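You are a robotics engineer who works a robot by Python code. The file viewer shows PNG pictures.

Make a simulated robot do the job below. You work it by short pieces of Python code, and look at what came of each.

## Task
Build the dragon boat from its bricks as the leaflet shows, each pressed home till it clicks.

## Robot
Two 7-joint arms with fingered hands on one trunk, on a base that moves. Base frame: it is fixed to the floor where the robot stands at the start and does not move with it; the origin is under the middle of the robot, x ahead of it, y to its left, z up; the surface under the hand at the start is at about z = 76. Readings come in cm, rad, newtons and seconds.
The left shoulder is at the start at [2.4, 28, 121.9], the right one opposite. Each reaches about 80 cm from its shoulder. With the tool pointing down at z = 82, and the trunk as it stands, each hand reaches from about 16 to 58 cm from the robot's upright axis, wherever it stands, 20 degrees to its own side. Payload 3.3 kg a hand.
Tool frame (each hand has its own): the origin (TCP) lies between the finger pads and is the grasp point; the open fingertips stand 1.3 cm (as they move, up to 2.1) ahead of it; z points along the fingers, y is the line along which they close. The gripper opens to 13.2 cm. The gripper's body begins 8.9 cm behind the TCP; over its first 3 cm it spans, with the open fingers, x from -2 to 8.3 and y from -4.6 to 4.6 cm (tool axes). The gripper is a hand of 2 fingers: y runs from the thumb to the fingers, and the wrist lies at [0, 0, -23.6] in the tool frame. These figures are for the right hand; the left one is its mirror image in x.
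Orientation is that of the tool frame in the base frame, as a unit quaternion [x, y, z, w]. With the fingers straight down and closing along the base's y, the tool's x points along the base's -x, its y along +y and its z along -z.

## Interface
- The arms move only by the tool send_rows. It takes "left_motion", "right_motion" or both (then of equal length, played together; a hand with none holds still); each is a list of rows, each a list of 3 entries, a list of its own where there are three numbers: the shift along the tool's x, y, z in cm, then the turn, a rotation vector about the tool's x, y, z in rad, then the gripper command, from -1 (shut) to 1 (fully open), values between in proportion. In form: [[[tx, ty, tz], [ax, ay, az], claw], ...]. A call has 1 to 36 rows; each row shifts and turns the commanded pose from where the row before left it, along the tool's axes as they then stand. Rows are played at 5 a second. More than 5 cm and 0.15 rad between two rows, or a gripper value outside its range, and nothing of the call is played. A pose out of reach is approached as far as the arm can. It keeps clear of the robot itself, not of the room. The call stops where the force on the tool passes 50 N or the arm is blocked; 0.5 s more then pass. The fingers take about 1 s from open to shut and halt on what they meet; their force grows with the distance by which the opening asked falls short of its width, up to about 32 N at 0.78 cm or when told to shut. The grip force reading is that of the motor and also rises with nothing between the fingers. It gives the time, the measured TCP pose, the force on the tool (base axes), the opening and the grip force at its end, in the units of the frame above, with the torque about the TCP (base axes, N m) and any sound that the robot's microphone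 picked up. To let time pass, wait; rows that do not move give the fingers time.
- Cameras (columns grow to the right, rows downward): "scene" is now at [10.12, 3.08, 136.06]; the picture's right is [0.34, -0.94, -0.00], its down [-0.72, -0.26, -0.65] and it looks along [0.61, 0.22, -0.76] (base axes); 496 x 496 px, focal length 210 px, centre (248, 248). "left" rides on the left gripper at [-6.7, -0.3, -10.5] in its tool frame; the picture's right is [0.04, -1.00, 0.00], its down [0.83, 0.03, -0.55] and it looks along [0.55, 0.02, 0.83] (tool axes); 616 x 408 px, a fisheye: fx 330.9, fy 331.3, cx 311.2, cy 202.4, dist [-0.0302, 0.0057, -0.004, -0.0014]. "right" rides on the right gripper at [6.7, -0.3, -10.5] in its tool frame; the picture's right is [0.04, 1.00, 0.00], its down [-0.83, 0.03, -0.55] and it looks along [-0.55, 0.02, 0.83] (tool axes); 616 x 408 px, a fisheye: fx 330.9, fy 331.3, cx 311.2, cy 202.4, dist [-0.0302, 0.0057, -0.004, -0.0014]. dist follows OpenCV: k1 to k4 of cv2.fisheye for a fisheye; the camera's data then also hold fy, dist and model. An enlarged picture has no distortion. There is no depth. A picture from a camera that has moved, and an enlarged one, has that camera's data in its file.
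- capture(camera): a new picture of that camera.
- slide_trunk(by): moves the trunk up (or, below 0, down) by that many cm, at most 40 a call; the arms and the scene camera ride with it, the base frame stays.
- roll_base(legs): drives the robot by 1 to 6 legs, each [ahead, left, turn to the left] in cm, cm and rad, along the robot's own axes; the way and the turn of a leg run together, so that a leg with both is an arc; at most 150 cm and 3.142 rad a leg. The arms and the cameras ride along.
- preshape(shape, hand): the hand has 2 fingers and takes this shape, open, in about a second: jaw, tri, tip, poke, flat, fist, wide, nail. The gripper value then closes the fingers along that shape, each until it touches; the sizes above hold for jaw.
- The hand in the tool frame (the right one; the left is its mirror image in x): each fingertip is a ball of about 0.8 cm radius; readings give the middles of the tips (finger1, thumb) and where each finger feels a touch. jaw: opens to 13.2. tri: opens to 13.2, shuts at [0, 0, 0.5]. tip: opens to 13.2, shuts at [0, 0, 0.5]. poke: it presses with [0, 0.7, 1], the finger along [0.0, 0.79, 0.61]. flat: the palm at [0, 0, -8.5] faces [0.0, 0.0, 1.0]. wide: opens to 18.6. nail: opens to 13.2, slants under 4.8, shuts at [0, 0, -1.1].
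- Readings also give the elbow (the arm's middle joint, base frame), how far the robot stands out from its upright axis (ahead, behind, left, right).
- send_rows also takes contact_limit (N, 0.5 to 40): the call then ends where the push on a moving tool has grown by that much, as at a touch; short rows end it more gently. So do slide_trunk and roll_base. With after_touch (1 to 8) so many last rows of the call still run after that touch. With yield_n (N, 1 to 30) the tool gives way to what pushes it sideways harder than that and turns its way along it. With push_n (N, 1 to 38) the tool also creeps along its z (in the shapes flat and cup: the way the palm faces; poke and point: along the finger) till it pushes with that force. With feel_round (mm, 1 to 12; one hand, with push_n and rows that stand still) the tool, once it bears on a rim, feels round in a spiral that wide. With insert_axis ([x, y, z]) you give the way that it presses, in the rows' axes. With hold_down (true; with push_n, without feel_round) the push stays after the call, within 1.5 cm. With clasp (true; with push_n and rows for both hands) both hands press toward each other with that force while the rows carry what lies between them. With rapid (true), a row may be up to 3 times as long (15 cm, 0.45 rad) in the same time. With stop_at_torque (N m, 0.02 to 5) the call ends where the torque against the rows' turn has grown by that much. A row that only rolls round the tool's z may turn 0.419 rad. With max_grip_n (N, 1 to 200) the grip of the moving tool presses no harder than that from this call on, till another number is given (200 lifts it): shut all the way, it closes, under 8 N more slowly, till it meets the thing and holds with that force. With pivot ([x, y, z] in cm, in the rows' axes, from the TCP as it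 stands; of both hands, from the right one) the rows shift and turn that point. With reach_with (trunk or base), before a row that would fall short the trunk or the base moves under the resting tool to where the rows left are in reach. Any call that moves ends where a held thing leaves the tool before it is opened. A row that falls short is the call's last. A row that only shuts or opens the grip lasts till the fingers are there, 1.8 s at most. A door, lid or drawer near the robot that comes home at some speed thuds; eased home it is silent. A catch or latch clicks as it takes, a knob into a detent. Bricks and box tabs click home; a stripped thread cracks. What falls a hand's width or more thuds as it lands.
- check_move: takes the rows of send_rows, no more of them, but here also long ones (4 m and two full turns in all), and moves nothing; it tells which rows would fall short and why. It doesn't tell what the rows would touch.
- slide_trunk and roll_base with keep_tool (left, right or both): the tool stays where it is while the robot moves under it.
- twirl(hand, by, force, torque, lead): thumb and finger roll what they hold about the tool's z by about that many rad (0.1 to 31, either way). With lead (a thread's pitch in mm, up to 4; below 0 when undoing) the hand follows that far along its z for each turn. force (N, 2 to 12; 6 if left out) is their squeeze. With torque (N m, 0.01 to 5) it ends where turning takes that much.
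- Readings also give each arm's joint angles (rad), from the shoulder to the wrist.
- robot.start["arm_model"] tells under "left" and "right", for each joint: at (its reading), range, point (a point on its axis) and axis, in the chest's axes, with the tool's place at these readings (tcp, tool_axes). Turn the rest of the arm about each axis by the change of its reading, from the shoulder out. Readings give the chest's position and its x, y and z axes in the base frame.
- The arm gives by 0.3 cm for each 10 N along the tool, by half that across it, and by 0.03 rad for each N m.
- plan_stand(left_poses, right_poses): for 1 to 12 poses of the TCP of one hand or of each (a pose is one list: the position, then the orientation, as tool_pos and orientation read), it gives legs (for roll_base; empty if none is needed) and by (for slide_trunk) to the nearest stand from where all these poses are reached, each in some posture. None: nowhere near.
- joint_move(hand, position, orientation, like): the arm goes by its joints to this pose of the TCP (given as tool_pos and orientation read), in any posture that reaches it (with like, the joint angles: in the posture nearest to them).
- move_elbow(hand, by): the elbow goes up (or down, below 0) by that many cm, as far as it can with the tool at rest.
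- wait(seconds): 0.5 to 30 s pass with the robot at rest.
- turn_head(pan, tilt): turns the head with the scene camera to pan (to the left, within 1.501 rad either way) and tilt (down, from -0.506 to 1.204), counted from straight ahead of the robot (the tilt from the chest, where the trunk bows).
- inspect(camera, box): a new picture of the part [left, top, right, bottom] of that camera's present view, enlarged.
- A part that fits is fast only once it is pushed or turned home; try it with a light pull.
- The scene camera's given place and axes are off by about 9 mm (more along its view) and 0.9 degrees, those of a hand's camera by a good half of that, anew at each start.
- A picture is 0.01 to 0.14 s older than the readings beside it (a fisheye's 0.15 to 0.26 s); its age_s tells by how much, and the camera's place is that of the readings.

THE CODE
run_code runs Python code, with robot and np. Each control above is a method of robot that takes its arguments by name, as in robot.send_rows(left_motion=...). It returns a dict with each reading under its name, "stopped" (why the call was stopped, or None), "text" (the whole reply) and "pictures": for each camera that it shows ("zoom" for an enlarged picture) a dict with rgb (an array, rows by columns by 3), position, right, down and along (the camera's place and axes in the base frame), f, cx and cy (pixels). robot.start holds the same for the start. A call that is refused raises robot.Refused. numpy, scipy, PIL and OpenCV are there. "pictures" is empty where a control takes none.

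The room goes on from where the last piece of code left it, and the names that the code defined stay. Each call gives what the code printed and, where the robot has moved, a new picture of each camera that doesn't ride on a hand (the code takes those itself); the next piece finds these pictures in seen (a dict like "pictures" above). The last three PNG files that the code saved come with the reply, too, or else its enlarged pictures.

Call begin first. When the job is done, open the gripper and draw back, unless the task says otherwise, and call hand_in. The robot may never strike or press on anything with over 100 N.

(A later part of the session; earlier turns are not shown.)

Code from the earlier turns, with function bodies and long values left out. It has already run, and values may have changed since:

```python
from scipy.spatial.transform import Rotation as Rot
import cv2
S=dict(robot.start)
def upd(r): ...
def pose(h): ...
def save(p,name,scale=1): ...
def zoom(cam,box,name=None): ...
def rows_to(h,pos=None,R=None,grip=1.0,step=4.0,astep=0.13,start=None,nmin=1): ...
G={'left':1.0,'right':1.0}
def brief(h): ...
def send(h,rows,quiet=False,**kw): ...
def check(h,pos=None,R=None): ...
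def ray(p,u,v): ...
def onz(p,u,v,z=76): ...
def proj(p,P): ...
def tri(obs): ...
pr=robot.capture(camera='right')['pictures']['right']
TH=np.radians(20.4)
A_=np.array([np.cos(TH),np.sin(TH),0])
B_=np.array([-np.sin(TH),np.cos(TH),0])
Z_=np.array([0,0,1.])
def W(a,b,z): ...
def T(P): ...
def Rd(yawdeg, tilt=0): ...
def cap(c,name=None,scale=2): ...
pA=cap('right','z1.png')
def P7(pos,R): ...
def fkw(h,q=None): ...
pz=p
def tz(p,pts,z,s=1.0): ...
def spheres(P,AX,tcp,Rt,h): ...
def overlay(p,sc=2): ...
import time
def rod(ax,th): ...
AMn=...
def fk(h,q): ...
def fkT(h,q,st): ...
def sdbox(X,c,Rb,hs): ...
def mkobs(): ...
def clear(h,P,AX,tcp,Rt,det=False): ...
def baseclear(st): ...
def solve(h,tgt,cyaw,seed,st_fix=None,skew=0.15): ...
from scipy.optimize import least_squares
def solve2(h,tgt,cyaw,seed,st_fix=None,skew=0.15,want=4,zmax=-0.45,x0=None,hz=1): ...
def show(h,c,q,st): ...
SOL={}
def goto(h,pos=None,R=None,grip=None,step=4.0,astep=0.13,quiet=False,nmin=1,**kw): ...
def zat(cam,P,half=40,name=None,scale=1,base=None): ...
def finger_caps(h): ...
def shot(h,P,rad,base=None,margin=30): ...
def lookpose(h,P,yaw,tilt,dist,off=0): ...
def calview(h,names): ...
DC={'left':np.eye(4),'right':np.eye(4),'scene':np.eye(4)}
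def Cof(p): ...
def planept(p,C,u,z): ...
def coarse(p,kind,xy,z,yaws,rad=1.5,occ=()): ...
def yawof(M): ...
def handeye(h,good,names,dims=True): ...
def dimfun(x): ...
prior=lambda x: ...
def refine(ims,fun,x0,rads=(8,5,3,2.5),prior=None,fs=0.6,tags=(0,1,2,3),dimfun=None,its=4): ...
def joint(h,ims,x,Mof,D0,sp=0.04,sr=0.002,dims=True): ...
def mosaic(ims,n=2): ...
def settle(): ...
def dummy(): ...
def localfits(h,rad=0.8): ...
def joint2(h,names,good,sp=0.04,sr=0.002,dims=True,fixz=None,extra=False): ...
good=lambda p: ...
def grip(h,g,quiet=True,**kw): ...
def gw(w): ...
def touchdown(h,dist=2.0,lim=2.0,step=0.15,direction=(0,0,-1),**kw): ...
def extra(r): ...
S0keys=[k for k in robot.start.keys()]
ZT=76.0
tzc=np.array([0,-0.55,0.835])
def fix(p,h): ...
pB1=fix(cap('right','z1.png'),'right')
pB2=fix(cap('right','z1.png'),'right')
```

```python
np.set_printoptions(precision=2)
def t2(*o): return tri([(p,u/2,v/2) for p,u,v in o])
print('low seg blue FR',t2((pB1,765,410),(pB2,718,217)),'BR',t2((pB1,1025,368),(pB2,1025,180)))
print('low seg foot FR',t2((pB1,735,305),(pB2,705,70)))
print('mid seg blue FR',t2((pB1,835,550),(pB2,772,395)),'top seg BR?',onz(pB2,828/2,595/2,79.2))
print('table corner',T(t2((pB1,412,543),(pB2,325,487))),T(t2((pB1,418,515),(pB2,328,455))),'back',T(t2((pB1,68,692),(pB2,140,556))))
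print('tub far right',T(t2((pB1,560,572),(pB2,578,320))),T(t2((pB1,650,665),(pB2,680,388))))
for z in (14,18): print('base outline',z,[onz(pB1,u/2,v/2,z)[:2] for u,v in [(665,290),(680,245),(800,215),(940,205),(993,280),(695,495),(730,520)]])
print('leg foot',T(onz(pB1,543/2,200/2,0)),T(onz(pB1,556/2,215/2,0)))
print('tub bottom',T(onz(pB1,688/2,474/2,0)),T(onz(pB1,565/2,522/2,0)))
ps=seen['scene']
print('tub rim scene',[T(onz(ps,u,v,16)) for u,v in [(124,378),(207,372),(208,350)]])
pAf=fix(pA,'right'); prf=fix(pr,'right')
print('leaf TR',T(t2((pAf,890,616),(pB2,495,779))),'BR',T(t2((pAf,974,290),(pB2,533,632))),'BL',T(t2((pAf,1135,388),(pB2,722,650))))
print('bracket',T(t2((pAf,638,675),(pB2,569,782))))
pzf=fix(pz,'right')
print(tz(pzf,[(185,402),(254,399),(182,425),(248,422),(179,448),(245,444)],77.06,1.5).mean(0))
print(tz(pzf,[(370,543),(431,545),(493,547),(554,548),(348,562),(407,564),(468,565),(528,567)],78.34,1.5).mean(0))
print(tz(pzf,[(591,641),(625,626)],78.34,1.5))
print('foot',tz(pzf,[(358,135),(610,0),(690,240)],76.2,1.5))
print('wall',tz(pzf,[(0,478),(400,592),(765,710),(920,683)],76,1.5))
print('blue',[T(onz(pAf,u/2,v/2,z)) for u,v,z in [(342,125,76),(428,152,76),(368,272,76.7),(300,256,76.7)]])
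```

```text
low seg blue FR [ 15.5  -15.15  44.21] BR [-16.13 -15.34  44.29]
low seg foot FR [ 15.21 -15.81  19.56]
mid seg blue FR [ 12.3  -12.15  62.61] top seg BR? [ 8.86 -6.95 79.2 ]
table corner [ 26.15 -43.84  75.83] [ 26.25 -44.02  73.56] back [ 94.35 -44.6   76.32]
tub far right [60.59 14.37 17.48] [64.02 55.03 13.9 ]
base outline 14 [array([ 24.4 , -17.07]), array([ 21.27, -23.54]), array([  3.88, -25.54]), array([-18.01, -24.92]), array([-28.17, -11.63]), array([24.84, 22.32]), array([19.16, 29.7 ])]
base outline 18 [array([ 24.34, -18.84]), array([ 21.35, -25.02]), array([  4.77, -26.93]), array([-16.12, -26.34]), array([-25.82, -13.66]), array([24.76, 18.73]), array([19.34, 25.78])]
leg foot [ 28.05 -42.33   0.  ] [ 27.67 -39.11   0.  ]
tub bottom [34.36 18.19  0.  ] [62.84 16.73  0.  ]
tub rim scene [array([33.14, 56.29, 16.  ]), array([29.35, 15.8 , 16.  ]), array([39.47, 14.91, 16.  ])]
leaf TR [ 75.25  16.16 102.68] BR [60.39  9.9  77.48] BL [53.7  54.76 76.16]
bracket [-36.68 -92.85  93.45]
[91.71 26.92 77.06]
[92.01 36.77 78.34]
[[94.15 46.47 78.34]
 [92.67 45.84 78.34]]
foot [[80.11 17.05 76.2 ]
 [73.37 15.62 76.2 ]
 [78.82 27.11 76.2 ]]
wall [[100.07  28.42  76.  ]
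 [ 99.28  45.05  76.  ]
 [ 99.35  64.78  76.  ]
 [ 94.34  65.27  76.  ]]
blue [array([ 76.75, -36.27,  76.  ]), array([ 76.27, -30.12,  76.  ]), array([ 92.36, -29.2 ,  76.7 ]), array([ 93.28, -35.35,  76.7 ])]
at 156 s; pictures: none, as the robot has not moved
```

```python
LBR=np.array([61.2,13.0,76]);LBL=np.array([53.7,54.8,76.]);LTR=np.array([76.0,16.3,103.2])
OBS=mkobs(); OBS['wall']=(np.array([149.7,0,100]),np.eye(3),np.array([50,300,200]))
def baseclear(st):
    a,b,hd,dz=st; Rz=rod((0,0,1),hd); c=np.array([a,b,0])
    pts=np.array([[29.5,b_,0] for b_ in range(17,57,5)]+[[32,14.5,0],[37,14.5,0],[27,57,0],[27.5,-39,0],[31.5,-39,0],[-17,46,0]],float)
    d=sdbox(pts,c,Rz,np.array([19,19,50]))-7.5; d[-1]-=14
    col=9.3*abs(np.cos(hd))+8*abs(np.sin(hd))
    return np.r_[d,26-a-col-1,65-b-36]
LP=14.6
def rake(F,gam,sg):
    # sg=+1: plate leans to tool +x
    Rt=F[3]; d=Rt@np.array([sg*np.sin(gam),0,np.cos(gam)]); return F[2]+d*LP,d
def solve3(h,tip,gam,sg,seed,st_fix=None,want=6,x0=None,bm=4,yawr=(55,110),pit=(22,55)):
    rg=np.random.default_rng(seed); rng=AMn[h]['rng']
    q0=rg.uniform(rng[:,0]*0.7,rng[:,1]*0.7); q0[3]=rg.uniform(0.2,1); q0[0]=rg.uniform(0,2);q0[1]=rg.uniform(0,1.5)
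    st0=np.array([5,rg.uniform(-10,5),(-1 if h=='left' else 1)*rg.uniform(0.6,1.5),rg.uniform(-15,5)]) if st_fix is None else np.array(st_fix,float)
    if x0 is None: x0=np.r_[q0,st0[0]/30,st0[1]/30,st0[2],st0[3]/30]
    un=lambda x:(x[:7],np.array([x[7]*30,x[8]*30,x[9],x[10]*30]) if st_fix is None else st0)
    def res(x):
        q,st=un(x);F=fkT(h,q,st); Rt=F[3]; tp,d=rake(F,gam,sg); yw=np.degrees(np.arctan2(d[1],d[0])); pt=np.degrees(np.arcsin(-d[2]))
        return np.r_[(tp-tip)*3,Rt[2,1]*60,np.minimum(clear(h,*F)-want,0),np.minimum(baseclear(st)-bm,0)*3*(st_fix is None),max(yawr[0]-yw,0,yw-yawr[1]),max(pit[0]-pt,0,pt-pit[1]),3*max(Rt[2,2]-d[2],0)*30,5*max(0.45-q[3],0)]
    lo=np.r_[rng[:,0]+0.15,-1,-3,-3.2,-14/30];hi=np.r_[rng[:,1]-0.15,1,2,3.2,20/30]
    if st_fix is not None: x0=x0[:7];lo=lo[:7];hi=hi[:7]
    r=least_squares(res,np.clip(x0,lo+1e-3,hi-1e-3),bounds=(lo,hi),max_nfev=60)
    return r.cost,*un(r.x)
t0=time.time()
for gam,sg in [(0,-1),(30,-1),(50,1)]:
    print('== gamma',gam,sg)
    out=sorted([solve3('left',np.array([92.5,52,76.8]),np.radians(gam),sg,seed) for seed in range(10)],key=lambda o:o[0])
    SOL['rake',gam]=out
    for o in out[:2]: show('left',*o); print('   dir',rake(fkT('left',o[1],o[2]),np.radians(gam),sg)[1])
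print(time.time()-t0)
```

```text
== gamma 0 -1
left 14.5 st [ 9.31 -6.29 -0.95 -2.55] q [ 1.18  1.18  2.07  0.29  0.74  0.44 -2.7 ] 
   tcp [88.61 42.82 88.05] z [ 0.26  0.62 -0.74] x [0.28 0.69 0.67] elb [ 60.63  18.37 114.62] {'leaf': (3.4, 14), 'stand': (5.3, 20), 'shelf': (3.5, 12), 'wall': (9.3, 19)} base 3.5
   dir [ 0.26  0.62 -0.74]
left 15.6 st [ 8.97 -5.66 -0.87 -9.05] q [ 1.18  1.45 -0.71  0.28 -0.98 -0.76 -2.84] 
   tcp [87.88 44.73 88.8 ] z [ 0.32  0.5  -0.81] x [-0.43 -0.68 -0.59] elb [ 57.66  24.86 112.7 ] {'leaf': (3.3, 15), 'stand': (6.4, 19), 'shelf': (1.9, 13), 'wall': (9.8, 20)} base 3.8
   dir [ 0.32  0.5  -0.81]
== gamma 30 -1
left 18.6 st [ 9.   -5.66 -0.88 -7.18] q [ 1.92  1.3   2.29  0.41  0.53  0.84 -0.54] 
   tcp [85.8  42.63 86.35] z [ 0.21  0.29 -0.93] x [-0.54 -0.76 -0.36] elb [ 58.14  24.13 114.79] {'leaf': (2.1, 13), 'stand': (5.2, 19), 'shelf': (2.2, 12), 'wall': (10.0, 20)} base 3.7
   dir [ 0.45  0.63 -0.63]
left 18.9 st [ 9.05 -5.88 -0.9  -8.79] q [-1.    1.83 -1.05  0.45  0.53  0.85 -0.58] 
   tcp [85.79 42.66 86.41] z [ 0.21  0.29 -0.93] x [-0.54 -0.77 -0.35] elb [ 58.36  23.64 114.51] {'leaf': (2.0, 13), 'stand': (5.2, 19), 'shelf': (2.2, 12), 'wall': (10.0, 20)} base 3.7
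   dir [ 0.45  0.63 -0.63]
== gamma 50 1
left 45.0 st [ 9.36 -5.72 -0.92 -8.37] q [2.07 1.33 2.39 0.5  0.23 0.94 2.4 ] 
   tcp [85.62 40.04 83.82] z [ 0.14  0.23 -0.96] x [0.47 0.84 0.27] elb [ 59.41  22.55 114.08] {'leaf': (0.1, 13), 'stand': (2.5, 20), 'shelf': (3.7, 12)} base 3.3
   dir [ 0.45  0.79 -0.41]
left 53.7 st [ 9.54 -6.52 -0.99 -4.17] q [ 0.72  1.51 -2.42  0.3   0.07  0.98  2.14] 
   tcp [85.16 40.37 84.13] z [ 0.15  0.21 -0.97] x [0.5  0.83 0.25] elb [ 59.22  21.9  113.53] {'leaf': (-0.1, 13), 'stand': (1.8, 20), 'shelf': (3.8, 12)} base 3.0
   dir [ 0.48  0.77 -0.43]
14.435203790664673
at 156 s; pictures: none, as the robot has not moved
```

```python
def stand():
    x,y,hd=S['robot x, y, heading']; t=T([x,y,0]); return np.array([t[0],t[1],hd-TH,S['chest position'][2]-121.86])
def drive(a,b,hd_deg,**kw):
    a0,b0,h0,_=stand(); dh=np.radians(hd_deg)-h0; legs=[]
    c,s=np.cos(h0),np.sin(h0); da,db=a-a0,b-b0
    if np.hypot(da,db)>0.3: legs.append([float(c*da+s*db),float(-s*da+c*db),0.0])
    if abs(dh)>0.01: legs.append([0.0,0.0,float(dh)])
    r=upd(robot.roll_base(legs=legs,**kw)); st=stand(); print('stand',st[:2],np.degrees(st[2]).round(1),'dz',st[3].round(1),r['stopped'],extra(r)); return r
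goto('right',[25,-40,98],Rd(40,0)); goto('right',[32,-26,100],Rd(0,0))
goto('left',[30,24,100],Rd(0,0),grip=1)
print(S['stands out'])
drive(-4,-10,-20.4)
drive(-4,-10,60)
upd(robot.turn_head(pan=-0.9,tilt=0.9))
```

```text
right pos [24.78, -39.76, 98.14] q [-0.341, 0.94, 0.0, 0.0] F [-0.5, 0.3, 0.6] T [-0.02, 0.0, -0.04] w 13.19 gf 0.1 stop None
right pos [32.14, -25.95, 99.96] q [0.002, 1.0, -0.001, 0.0] F [1.0, 1.1, -0.4] T [0.03, 0.0, -0.01] w 13.19 gf 0.0 stop None
left pos [30.05, 23.68, 100.01] q [0.002, 1.0, -0.002, -0.002] F [1.0, 0.4, 0.1] T [-0.02, 0.0, 0.03] w 13.22 gf 0.0 stop None
[39.1, 28.0, 49.9, 50.0]
stand [-3.98 -9.97] -20.4 dz 0.3 None []
stand [ -3.95 -10.7 ] 60.2 dz 0.2 None []
at 170 s; pictures: scene
```

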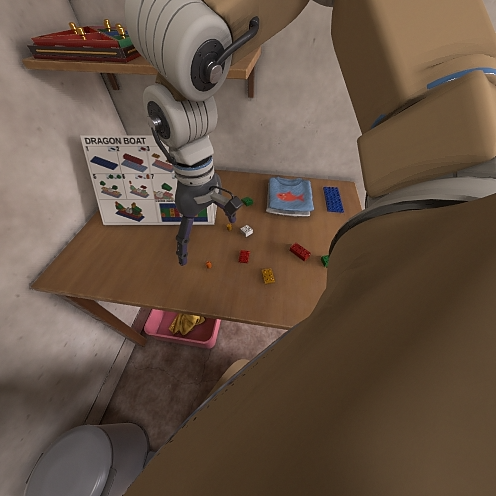

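```python
psA=cap('scene')
drive(6.5,-10,60)
def RT(yaw,tilt=0): return Rd(yaw+np.degrees(TH),tilt)
def armclear(h):
    P,AX,tcp,Rt=fkw(h); Mt=np.stack([A_,B_,Z_]); return clear(h,P@Mt.T,AX@Mt.T,Mt@tcp,Mt@Rt,det=True)
print(T(pose('right')[0]),S['right_joint angles'])
print(check('right',W(60,-25,92),RT(0,10)))
```

```text
stand [ 6.35 -9.03] 60.3 dz 0.2 None []
[ 44.94   5.72 100.07] [-0.808, 2.531, 0.935, 2.22, -1.087, 0.372, 1.508]
right hand would fall short: row 3, 4, 5 (row 3: joint 4 at its end (1 is at the shoulder); short by 1.8 cm and 0.052 rad; another posture of the arm reaches the last pose; with reach_with the robot looks for a place from which the rows are in reach)
right fingertips at the last pose, as now bent (base frame): [[62.5, 4.5, 91.4], [67.6, -9.5, 91.3]]
at 172 s; pictures: scene
```

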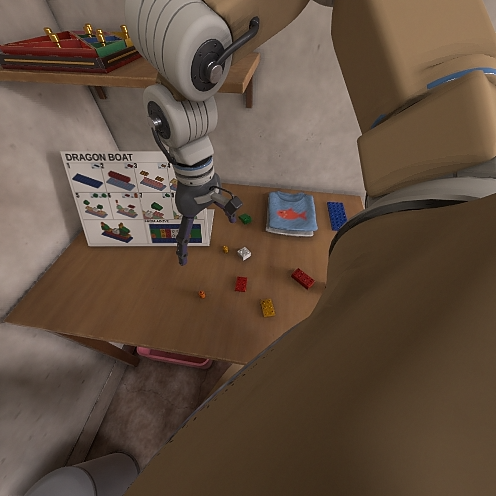

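```python
MT=np.stack([A_,B_,Z_])
def fkTn(h,q=None):
    P,AX,tcp,Rt=fkw(h,q); return P@MT.T,AX@MT.T,MT@tcp,MT@Rt
def ik(h,pos,R,q0=None,want=6,seeds=12,lim=0.3,stay=0.0):
    rng=AMn[h]['rng']; Rg=MT@R.as_matrix(); pg=MT@np.array(pos,float); outs=[]
    c=MT@np.array(S['chest position']); head=c+np.array([0,0,16])+MT@np.array(S['chest axes'][0])*3
    def res(q):
        F=fkTn(h,q); hd=min(np.linalg.norm(F[0][1]*(1-t)+F[0][3]*t-head) for t in (0.4,0.7,1.0))
        return np.r_[(F[2]-pg)*5,Rot.from_matrix(F[3]@Rg.T).as_rotvec()*150,np.minimum(clear(h,*F)-want,0),np.minimum(np.minimum(q-rng[:,0],rng[:,1]-q)-lim,0)*8,min(hd-26,0)*0.5,(q-(q0 if q0 is not None else q))*stay]
    for s in range(seeds if q0 is None else 1):
        rg=np.random.default_rng(s); x0=rg.uniform(rng[:,0]*0.8+0.05,rng[:,1]*0.8) if q0 is None else np.clip(q0,rng[:,0]+0.021,rng[:,1]-0.021)
        r=least_squares(res,x0,bounds=(rng[:,0]+0.02,rng[:,1]-0.02),max_nfev=50); outs.append((r.cost,r.x))
    return sorted(outs,key=lambda o:o[0])
for c,q in ik('right',W(84.5,-32.7,78),RT(0,15))[:6]: print(round(c,2),q,fkTn('right',q)[0][3])
print(check('right',W(62,-5,96),RT(30,5)))
```

```text
0.0 [ 0.35  1.46 -1.07  0.83 -0.69  0.25  0.59] [ 58.45 -32.79 117.27]
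0.0 [ 0.57  1.48 -1.37  0.85 -0.62  0.28  0.66] [ 58.62 -32.61 117.77]
0.0 [ 0.63  1.48 -1.44  0.86 -0.61  0.28  0.67] [ 58.65 -32.57 117.88]
0.0 [ 1.16  1.    2.27  0.64  0.99 -0.05  2.45] [ 60.22 -23.61 114.68]
0.0 [ 0.    1.23  0.12  0.56 -1.06 -0.25 -0.08] [ 57.26 -32.64 112.72]
0.0 [ 0.06  0.88  1.12  0.71 -0.9  -1.12 -0.86] [ 53.89 -31.49 105.63]
every row is in reach
right fingertips at the last pose, as now bent (base frame): [[54.2, 21.7, 95.4], [65.7, 12.2, 95.4]]
at 172 s; pictures: scene
```

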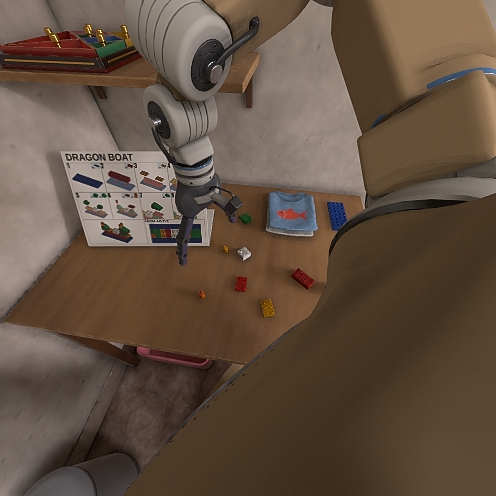

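```python
goto('right',W(60,-8,96),RT(30,5)); print(S['right_joint angles'],armclear('right'))
print(check('right',W(78,-32,88),RT(0,12)))
goto('right',W(78,-32,88),RT(0,12)); settle(); print(S['right_joint angles'],armclear('right'))
pb=cap('right','z1.png')
```

```text
right pos [58.97, 13.59, 96.09] q [-0.425, 0.904, 0.02, 0.039] F [0.3, 0.3, -0.6] T [-0.03, 0.0, 0.0] w 13.19 gf 0.1 stop None
[-0.309, 1.944, 0.25, 2.253, -1.246, 0.122, 1.353] {}
every row is in reach
right fingertips at the last pose, as now bent (base frame): [[81.9, 4.0, 87.4], [87.1, -10.0, 87.4]]
right pos [84.31, -2.73, 87.87] q [-0.177, 0.978, 0.02, 0.104] F [-0.2, -1.1, -0.2] T [0.0, 0.01, 0.02] w 13.19 gf 0.1 stop None
[0.394, 1.934, -1.213, 1.527, -0.628, 0.204, 0.915] {}
at 178 s; pictures: scene, z1.png
```

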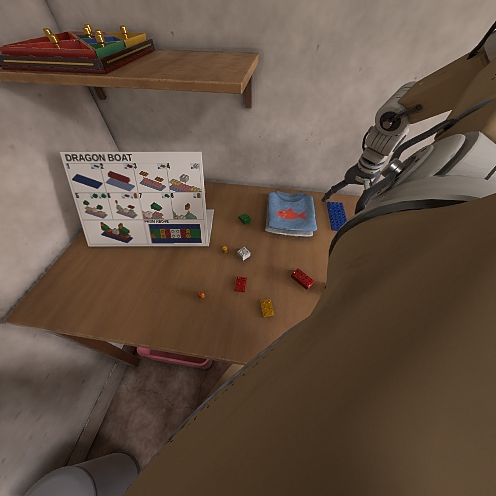

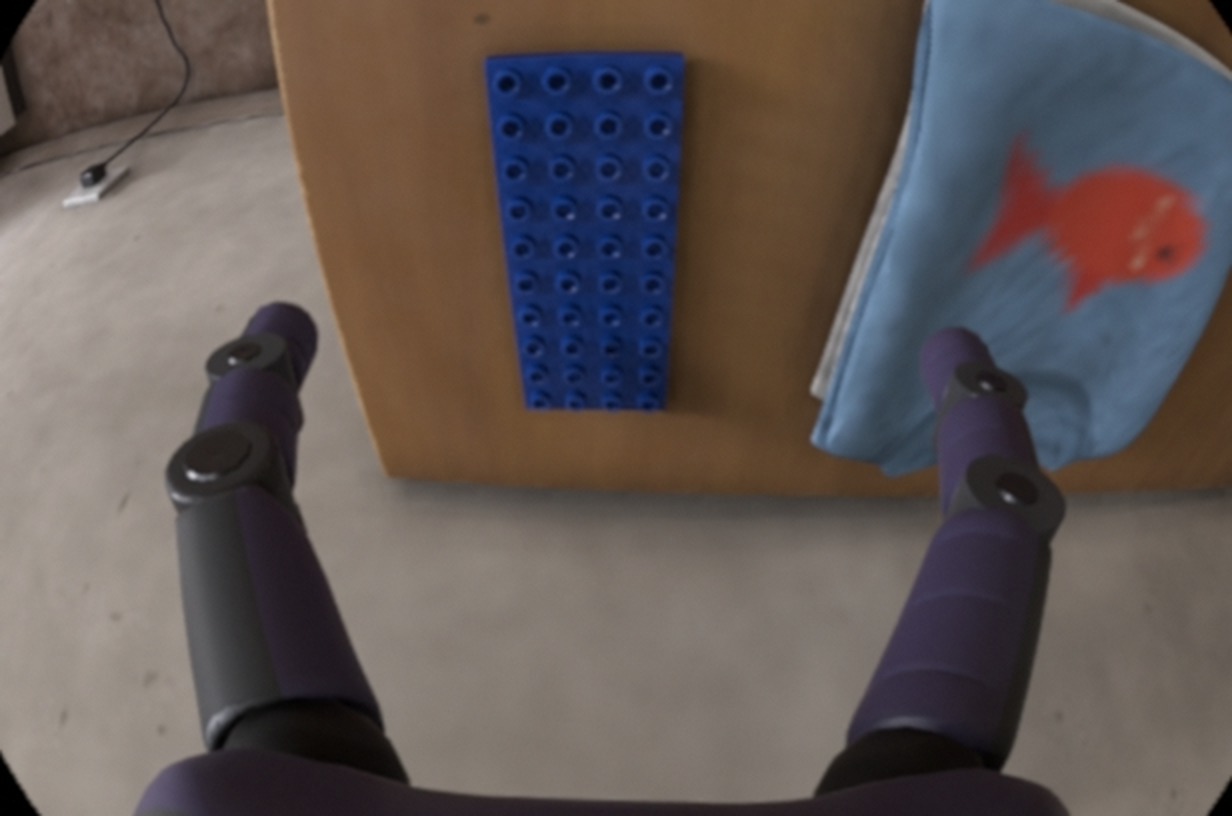

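```python
POSE={}
def locate(h,name,kind,xy,yaws=None,z=ZT,rad=1.2,freez=False,size=None,out='z1.png',occ=(),sc=1.2):
    nx,ny=KIND[kind][:2]; H=body(kind)[2]
    p=shot(h,[xy[0],xy[1],z+H*0.7],size or max(2.4,0.8*np.hypot(nx,ny)+1.0),margin=5)
    if p is None: print('not in view'); return None
    if yaws is None: yaws=np.radians(np.arange(0,{'b22':90,'rnd':1,'s22':360,'s23':360}.get(kind,180),5))
    s,M=coarse(p,kind,xy,z,yaws,rad=rad,occ=occ)
    x,st=refine([p],lambda x,p:(Cof(p),[(kind,Tp(*x))],occ),[*M[:3,3],yawof(M)],rads=(10,6,4,3),prior=lambda x:np.array([(x[2]-z)*(1 if freez else 20),(x[3]-yawof(M))*(1e4 if kind=='rnd' else 0)]))
    M=Tp(*x); POSE[name]=(kind,M); print(name,'score',round(float(s),2),'T',T(x[:3]),'yawT',round(np.degrees(x[3]-TH),1),st)
    if out: save(draw(p,Cof(p),[(kind,M)],occ,p['caps'],sc=sc),out)
    return M,p
M,p=locate('right','blue','blue',W(84.7,-32.7,76)[:2],np.radians(np.arange(-6,8,1.5))+TH,rad=0.8,size=8)
print(check('right',W(74,-22,92),RT(75,35)))
goto('right',W(74,-22,92),RT(75,35)); settle(); print(armclear('right'))
pC1=fix(cap('right','z2.png'),'right')
```

```text
blue score 2.88 T [ 84.61 -33.    76.15] yawT 2.3 [(0.42, 1047, 1207)]
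every row is in reach
right fingertips at the last pose, as now bent (base frame): [[69.7, 4.6, 91.6], [84.5, 5.9, 91.6]]
right pos [77.1, 5.1, 91.88] q [0.705, -0.642, -0.223, -0.2] F [0.0, 0.7, -0.1] T [0.02, -0.01, -0.01] w 13.19 gf 0.1 stop None
{}
at 181 s; pictures: scene, z1.png, z2.png
```

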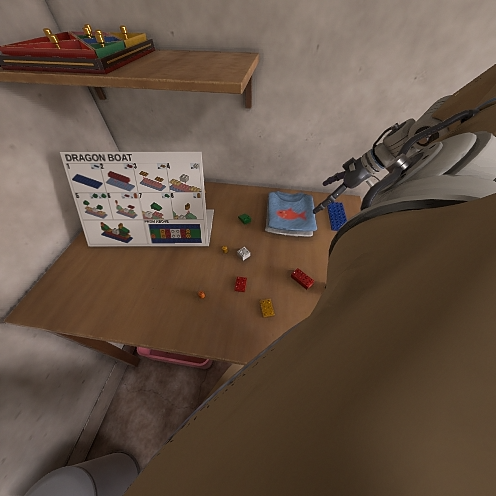

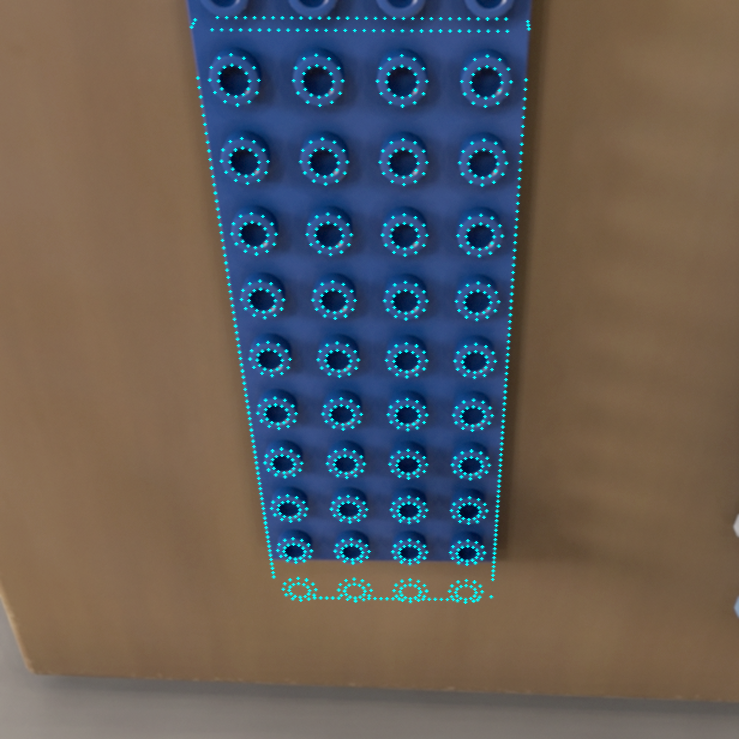

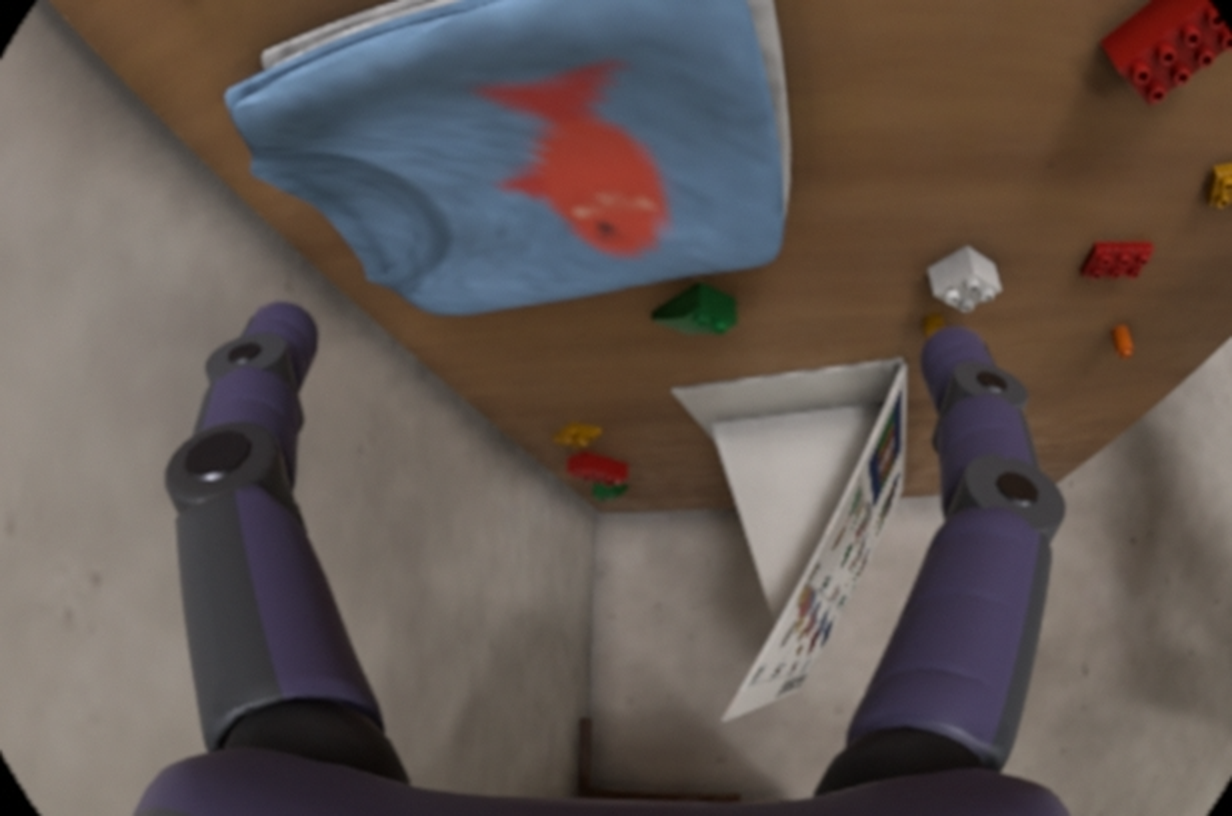

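```python
POSE['blue']=('blue',M@Tp(-1.6,0,0,0))
locate('right','wh','b22',[54.85,21.1],[1.18],rad=2.5,out='z1.png',freez=True,size=4,sc=1)
locate('right','rp','p23',[44.6,16.4],[0.37],rad=2.5,out=None,freez=True,size=4)
print('before: wh',T([54.85,21.1,76]),np.degrees(1.181-TH),'rp',T([44.62,16.41,76]),np.degrees(.37-TH))
goto('right',W(70,-12,96),RT(65,62)); settle(); print(armclear('right'))
pC2=fix(cap('right','z2.png'),'right')
```

```text
wh score 3.31 T [58.78  0.67 75.86] yawT 48.0 [(0.48, 186, 203)]
rp score 2.85 T [47.55 -0.21 75.78] yawT 1.0 [(0.57, 242, 251)]
before: wh [58.76  0.66 76.  ] 47.26631560495022 rp [47.54 -0.17 76.  ] 0.799438419840459
right pos [69.75, 13.18, 96.09] q [-0.581, 0.63, 0.349, 0.379] F [-0.6, 0.0, -0.9] T [0.02, 0.0, 0.03] w 13.19 gf 0.1 stop None
{}
at 182 s; pictures: scene, z1.png, z2.png
```

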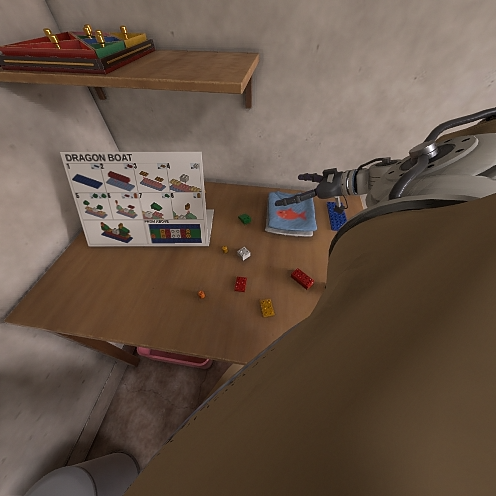

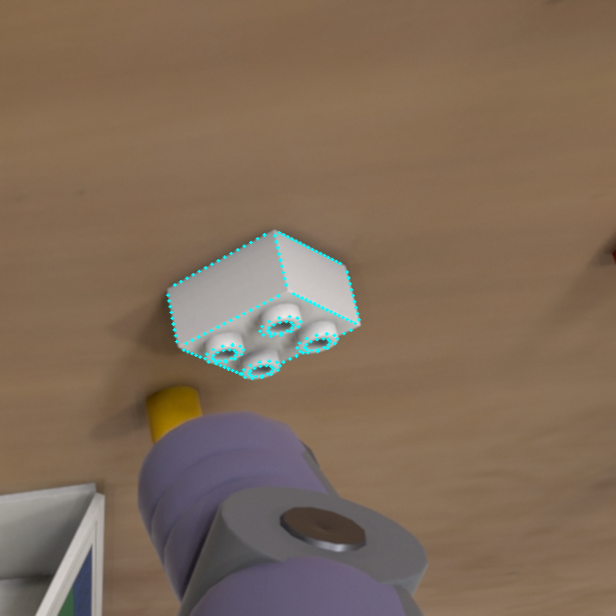

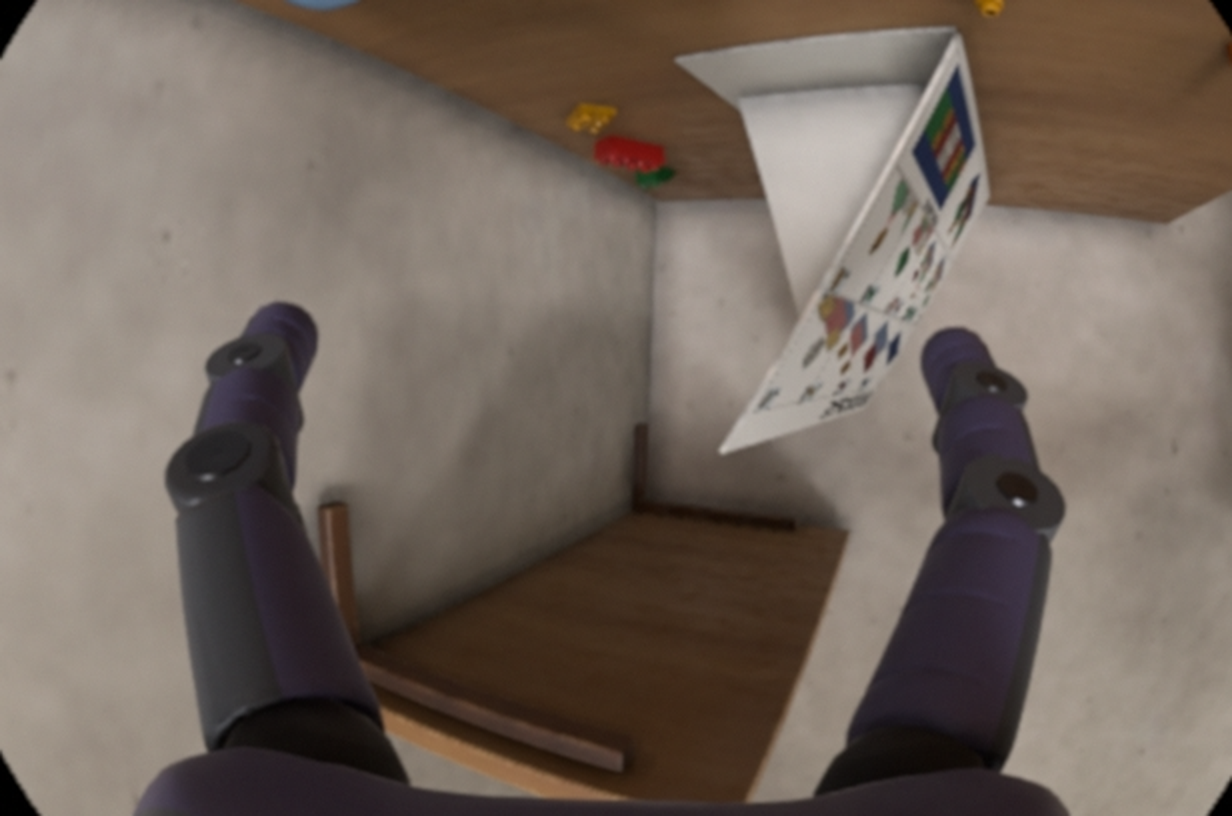

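```python
psB=seen['scene']
def t3(*o):
    P=tri([(p,u/s,v/s) for p,u,v,s in o]); return T(P),[np.linalg.norm(proj(p,P)[0]-[u/s,v/s]).round(1) for p,u,v,s in o]
print('leaf TR',t3((pC1,724,719,2),(pC2,721,453,2),(pB2,495,779,2)))
print('leaf TR +scene',t3((pC1,724,719,2),(pC2,721,453,2),(psB,202,152,1)))
print('leaf TL',t3((pC2,868,408,2),(psB,60,152,1),(pC1,806,688,2)))
print('leaf BR',T(onz(pC1,905/2,362/2,76.4)),T(onz(pC2,959/2,33/2,76.4)),'BL',T(onz(pC2,989/2,202/2,76)))
print('foot back',T(onz(pC1,671/2,389/2,76.3)),T(onz(pC2,676/2,59/2,76.3)),'wedge',T(onz(pC1,712/2,423/2,76.3)),T(onz(pC2,738/2,97/2,76.3)))
print('bracket R bottom',t3((pC2,333,504,2),(psB,248,108,1)))
print('bracket L bottom',t3((pC2,641,425,2),(psB,104,99,1),(pC1,585,719,2)))
for z in (118,119,120,121,122): print(z,'front edge',T(onz(pC2,848/2,531/2,z)),T(onz(pC2,748/2,797/2,z)),'scene',T(onz(psB,243,93,z)),'wall',T(onz(pC2,500/2,585/2,z)),'brk tip',T(onz(pC2,622/2,760/2,z-1.5)))
print('wall/table',T(onz(pC2,655/2,198/2)),T(onz(pC1,596/2,510/2)),T(onz(pC1,300/2,260/2)))
print([T(onz(pC2,u/2,v/2,z)) for u,v,z in [(592,118,76.6),(630,154,77.2),(655,178,77)]])
goto('right',W(76,-12,95),RT(70,42)); settle(); print(armclear('right'))
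locate('right','yp2','p23',W(90.5,26.3,0)[:2],np.radians([44,48,52])+TH,rad=2,out='z1.png',size=6,sc=1)
locate('right','r2','b24',W(91,36,0)[:2],np.radians([122,126,130])+TH,rad=2,out='z2.png',size=6,sc=1)
locate('right','s23','s23',W(76,4,0)[:2],rad=2,out='z3.png',size=4,sc=1);
```

```text
leaf TR (array([ 75.62,  16.38, 102.54]), [np.float64(1.2), np.float64(1.0), np.float64(0.3)])
leaf TR +scene (array([ 75.99,  17.15, 102.93]), [np.float64(4.0), np.float64(1.6), np.float64(2.7)])
leaf TL (array([ 68.76,  59.83, 102.93]), [np.float64(1.6), np.float64(3.9), np.float64(2.9)])
leaf BR [60.88 12.99 76.4 ] [60.7  13.06 76.4 ] BL [53.74 58.98 76.  ]
foot back [79.72 15.5  76.3 ] [79.42 15.6  76.3 ] wedge [77.34 24.02 76.3 ] [77.23 23.6  76.3 ]
bracket R bottom (array([100.88,   6.53, 107.96]), [np.float64(1.4), np.float64(0.6)])
bracket L bottom (array([100.32,  62.02, 107.85]), [np.float64(1.1), np.float64(2.1), np.float64(1.5)])
118 front edge [ 69.72  57.92 118.  ] [ 69.07   3.29 118.  ] scene [ 81.21   4.74 118.  ] wall [ 97.1   22.71 118.  ] brk tip [ 75.53   1.94 116.5 ]
119 front edge [ 69.95  61.59 119.  ] [ 69.27   4.51 119.  ] scene [ 77.61   4.12 119.  ] wall [ 98.56  24.81 119.  ] brk tip [ 76.06   3.19 117.5 ]
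120 front edge [ 70.18  65.27 120.  ] [ 69.47   5.74 120.  ] scene [ 74.01   3.5  120.  ] wall [100.02  26.9  120.  ] brk tip [ 76.58   4.44 118.5 ]
121 front edge [ 70.41  68.95 121.  ] [ 69.67   6.96 121.  ] scene [ 70.41   2.88 121.  ] wall [101.48  29.   121.  ] brk tip [ 77.11   5.68 119.5 ]
122 front edge [ 70.63  72.63 122.  ] [ 69.87   8.18 122.  ] scene [ 66.81   2.26 122.  ] wall [102.94  31.09 122.  ] brk tip [ 77.64   6.93 120.5 ]
wall/table [98.12 58.71 76.  ] [98.7  59.41 76.  ] [98.82 -8.2  76.  ]
[array([90.27, 24.48, 76.6 ]), array([90.92, 34.05, 77.2 ]), array([92.46, 44.56, 77.  ])]
right pos [75.33, 15.17, 94.88] q [0.664, -0.655, -0.256, -0.253] F [0.3, -0.6, 0.0] T [-0.03, -0.01, 0.0] w 13.19 gf 0.0 stop None
{}
yp2 score 2.48 T [90.54 25.31 76.02] yawT 47.4 [(0.73, 249, 255)]
r2 score 2.26 T [91.07 35.23 75.95] yawT 123.9 [(0.47, 304, 328)]
s23 score 1.61 T [75.81  3.1  75.95] yawT 40.9 [(0.52, 145, 197)]
at 184 s; pictures: scene, z1.png, z2.png, z3.png
```

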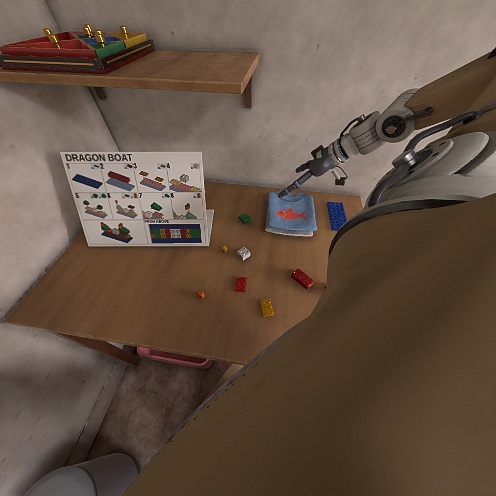

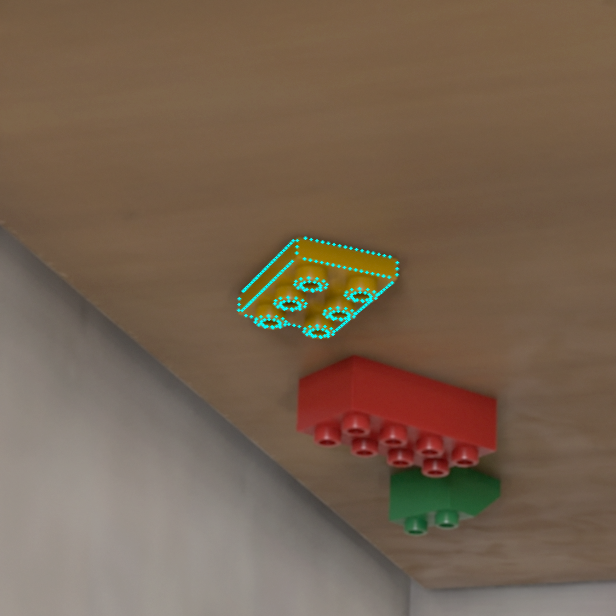

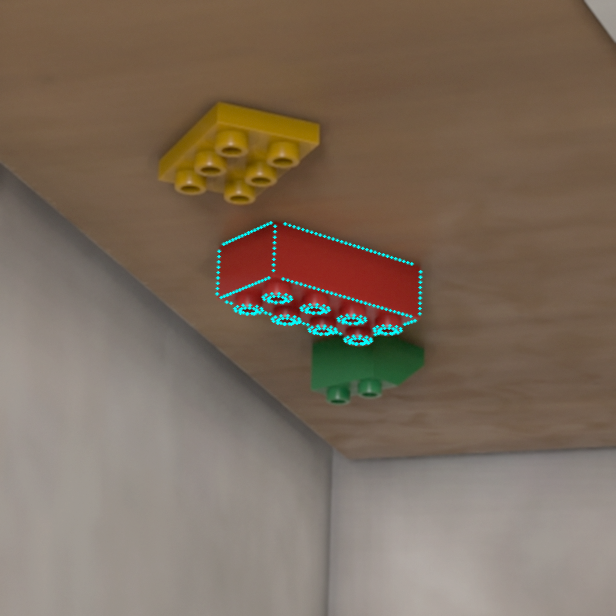

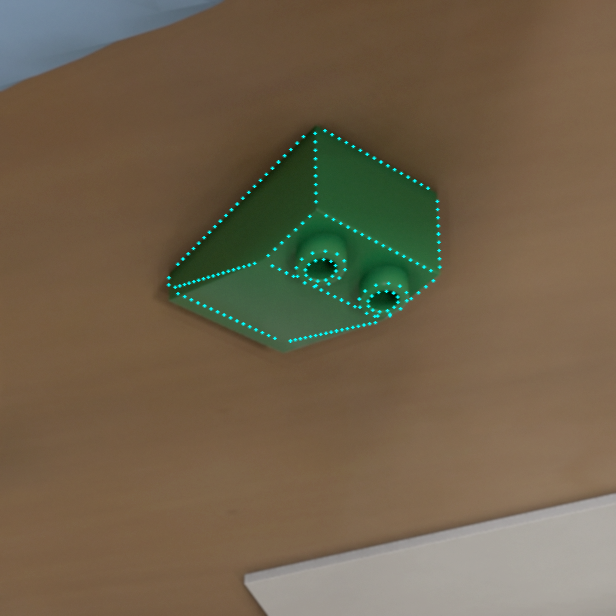

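```python
DIM['lip']=0.62
locate('right','s23','s23',W(75.8,3.1,0)[:2],[np.radians(41)+TH],rad=0.5,out='z3.png',size=4,sc=1)
locate('right','s22','s22',W(92.2,45,0)[:2],np.radians([105,110,115,120])+TH,rad=1.5,out='z1.png',size=4,sc=1,occ=[POSE['r2']])
LBR=np.array([60.8,13.0,76]);LBL=np.array([53.7,58.5,76.]);LTR=np.array([75.8,16.3,102.8])
OBS=mkobs(); OBS['wall']=(np.array([150.7,0,100]),np.eye(3),np.array([50,300,200]))
OBS['shelf']=(np.array([85.5,34,131.8]),np.eye(3),np.array([16,31,11.5]))
OBS['brk']=(np.array([100,6.5,114]),np.eye(3),np.array([1.2,1.2,6.5]))
OBS['brk2']=(np.array([88.5,6,119.5]),np.eye(3),np.array([12.5,1.6,1.2]))
c,Rb,hs=OBS['stand']; e1=Rb[:,0];bk=Rb[:,1]
OBS['stand']=(LBR+e1*23+bk*10+[0,0,4],Rb,np.array([14.5,8,4])); OBS['stand2']=(LBR+e1*23+bk*10.5+[0,0,13],Rb,np.array([14.5,4.5,5]))
LP=15.0
t0=time.time()
for gam,sg in [(0,-1),(-20,-1)]:
    print('== gamma',gam,sg)
    out=sorted([solve3('left',np.array([92.0,46.5,77.8]),np.radians(gam),sg,seed,pit=(15,55),bm=3.5) if gam==0 else solve3('left',np.array([91.5,48.5,76.8]),0,sg,seed,pit=(15,55),bm=3.5) for seed in range(14)],key=lambda o:o[0])
    SOL['rake',gam]=out
    for o in out[:3]: show('left',*o)
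print(time.time()-t0)
```

```text
s23 score 2.09 T [75.81  3.05 76.01] yawT 41.1 [(0.79, 181, 198)]
s22 score 2.15 T [92.21 45.1  75.98] yawT 114.8 [(0.42, 111, 131)]
== gamma 0 -1
left 0.0 st [ 10.36 -13.12  -1.14 -14.  ] q [ 0.72  1.13  1.32  0.44  1.13 -0.11 -1.85] 
   tcp [89.36 33.61 85.04] z [ 0.18  0.86 -0.48] x [0.1  0.47 0.88] elb [ 64.88   1.54 100.68] {'leaf': (5.8, 14), 'stand': (7.5, 20), 'foot': (8.5, 20), 'wall': (8.6, 19), 'table': (5.8, 20), 'stand2': (8.5, 18)} base 3.5
left 0.1 st [ 10.43 -13.75  -1.15 -14.  ] q [ 0.37  1.13  1.05  0.4   1.13 -0.61 -1.49] 
   tcp [89.35 33.58 85.  ] z [ 0.18  0.86 -0.48] x [0.1  0.47 0.88] elb [64.16  2.12 98.7 ] {'leaf': (5.7, 14), 'stand': (7.5, 18), 'foot': (8.4, 20), 'wall': (8.6, 19), 'table': (5.8, 20), 'stand2': (8.4, 18)} base 3.5
left 0.5 st [ 10.45 -13.77  -1.16 -14.  ] q [ 1.89  1.26  2.42  0.83 -0.63  0.38  2.49] 
   tcp [89.34 33.46 84.99] z [ 0.18  0.86 -0.48] x [0.09 0.47 0.88] elb [ 66.15  -0.15 108.02] {'leaf': (5.3, 13), 'stand': (7.4, 18), 'foot': (8.4, 20), 'shelf': (6.4, 7), 'brk2': (8.4, 7), 'wall': (8.6, 19), 'table': (5.7, 20), 'stand2': (8.4, 18)} base 3.4
== gamma -20 -1
left 0.3 st [ 10.44 -13.76  -1.15 -14.  ] q [ 0.49  1.08  1.47  0.44  1.05 -0.08  1.38] 
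   tcp [88.69 35.06 82.99] z [ 0.19  0.89 -0.41] x [-0.08 -0.4  -0.91] elb [64.11  1.5  98.11] {'leaf': (5.5, 10), 'stand': (5.5, 19), 'foot': (9.7, 19), 'wall': (9.4, 18), 'table': (8.1, 18), 'shirt': (9.9, 12), 'stand2': (7.8, 19)} base 3.5
left 2.5 st [ 10.48 -13.77  -1.16 -14.  ] q [ 0.42  1.12  1.34  0.42  1.09 -0.32 -1.68] 
   tcp [88.73 35.28 83.95] z [ 0.18  0.87 -0.47] x [0.1  0.46 0.88] elb [64.22  2.3  98.88] {'leaf': (4.9, 10), 'stand': (6.3, 20), 'foot': (7.3, 20), 'wall': (9.3, 19), 'table': (4.5, 20), 'stand2': (7.9, 17)} base 3.4
left 2.5 st [ 10.48 -13.77  -1.16 -14.  ] q [ 0.42  1.12  1.34  0.42  1.09 -0.32 -1.68] 
   tcp [88.73 35.28 83.95] z [ 0.18  0.87 -0.47] x [0.1  0.46 0.88] elb [64.22  2.3  98.88] {'leaf': (4.9, 10), 'stand': (6.3, 20), 'foot': (7.3, 20), 'wall': (9.3, 19), 'table': (4.5, 20), 'stand2': (7.9, 17)} base 3.4
12.494126796722412
at 184 s; pictures: z3.png, z1.png
```

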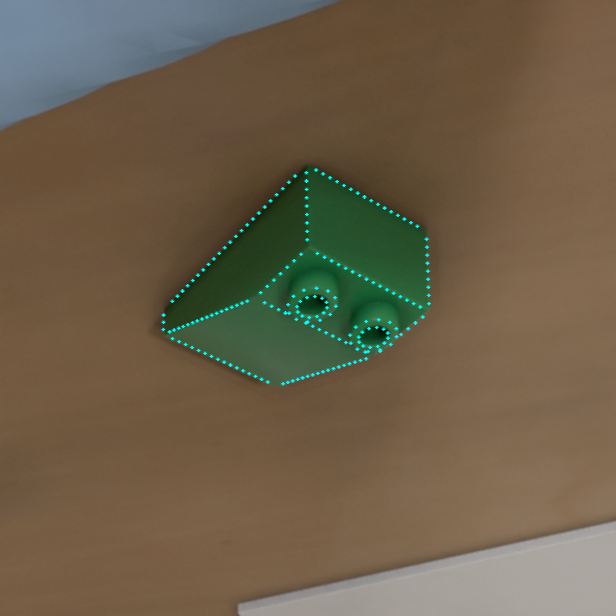

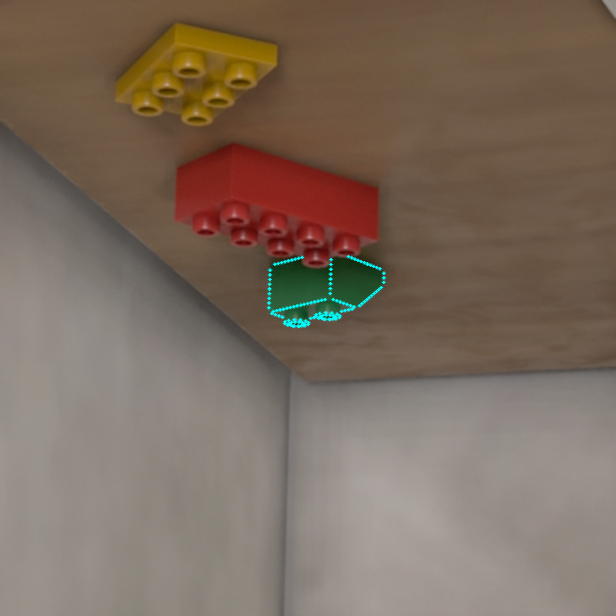

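```python
goto('right',W(68,-6,90),RT(41,10)); goto('right',W(72,0,86),RT(41,5),grip=gw(6)); settle(); print(armclear('right'),S['right_joint angles'])
pp=fix(cap('right','z2.png'),'right')
locate('right','s23','s23',POSE['s23'][1][:2,3],[yawof(POSE['s23'][1])],rad=0.5,out='z1.png',sc=1);
```

```text
right pos [66.12, 18.15, 89.91] q [-0.507, 0.858, 0.043, 0.074] F [0.4, 0.2, -0.1] T [0.01, -0.01, 0.03] w 13.19 gf 0.1 stop None
right pos [67.43, 24.94, 86.27] q [-0.509, 0.86, 0.019, 0.035] F [-0.1, -0.5, 0.1] T [-0.01, -0.01, -0.03] w 8.45 gf 0.1 stop None
{'shelf': (1.2, 12), 'brk2': (3.7, 13)} [1.426, 1.094, -1.55, 1.285, -1.354, -0.082, 0.518]
s23 score 1.74 T [75.78  2.97 76.11] yawT 40.9 [(0.61, 151, 180)]
at 188 s; pictures: scene, z2.png, z1.png
```

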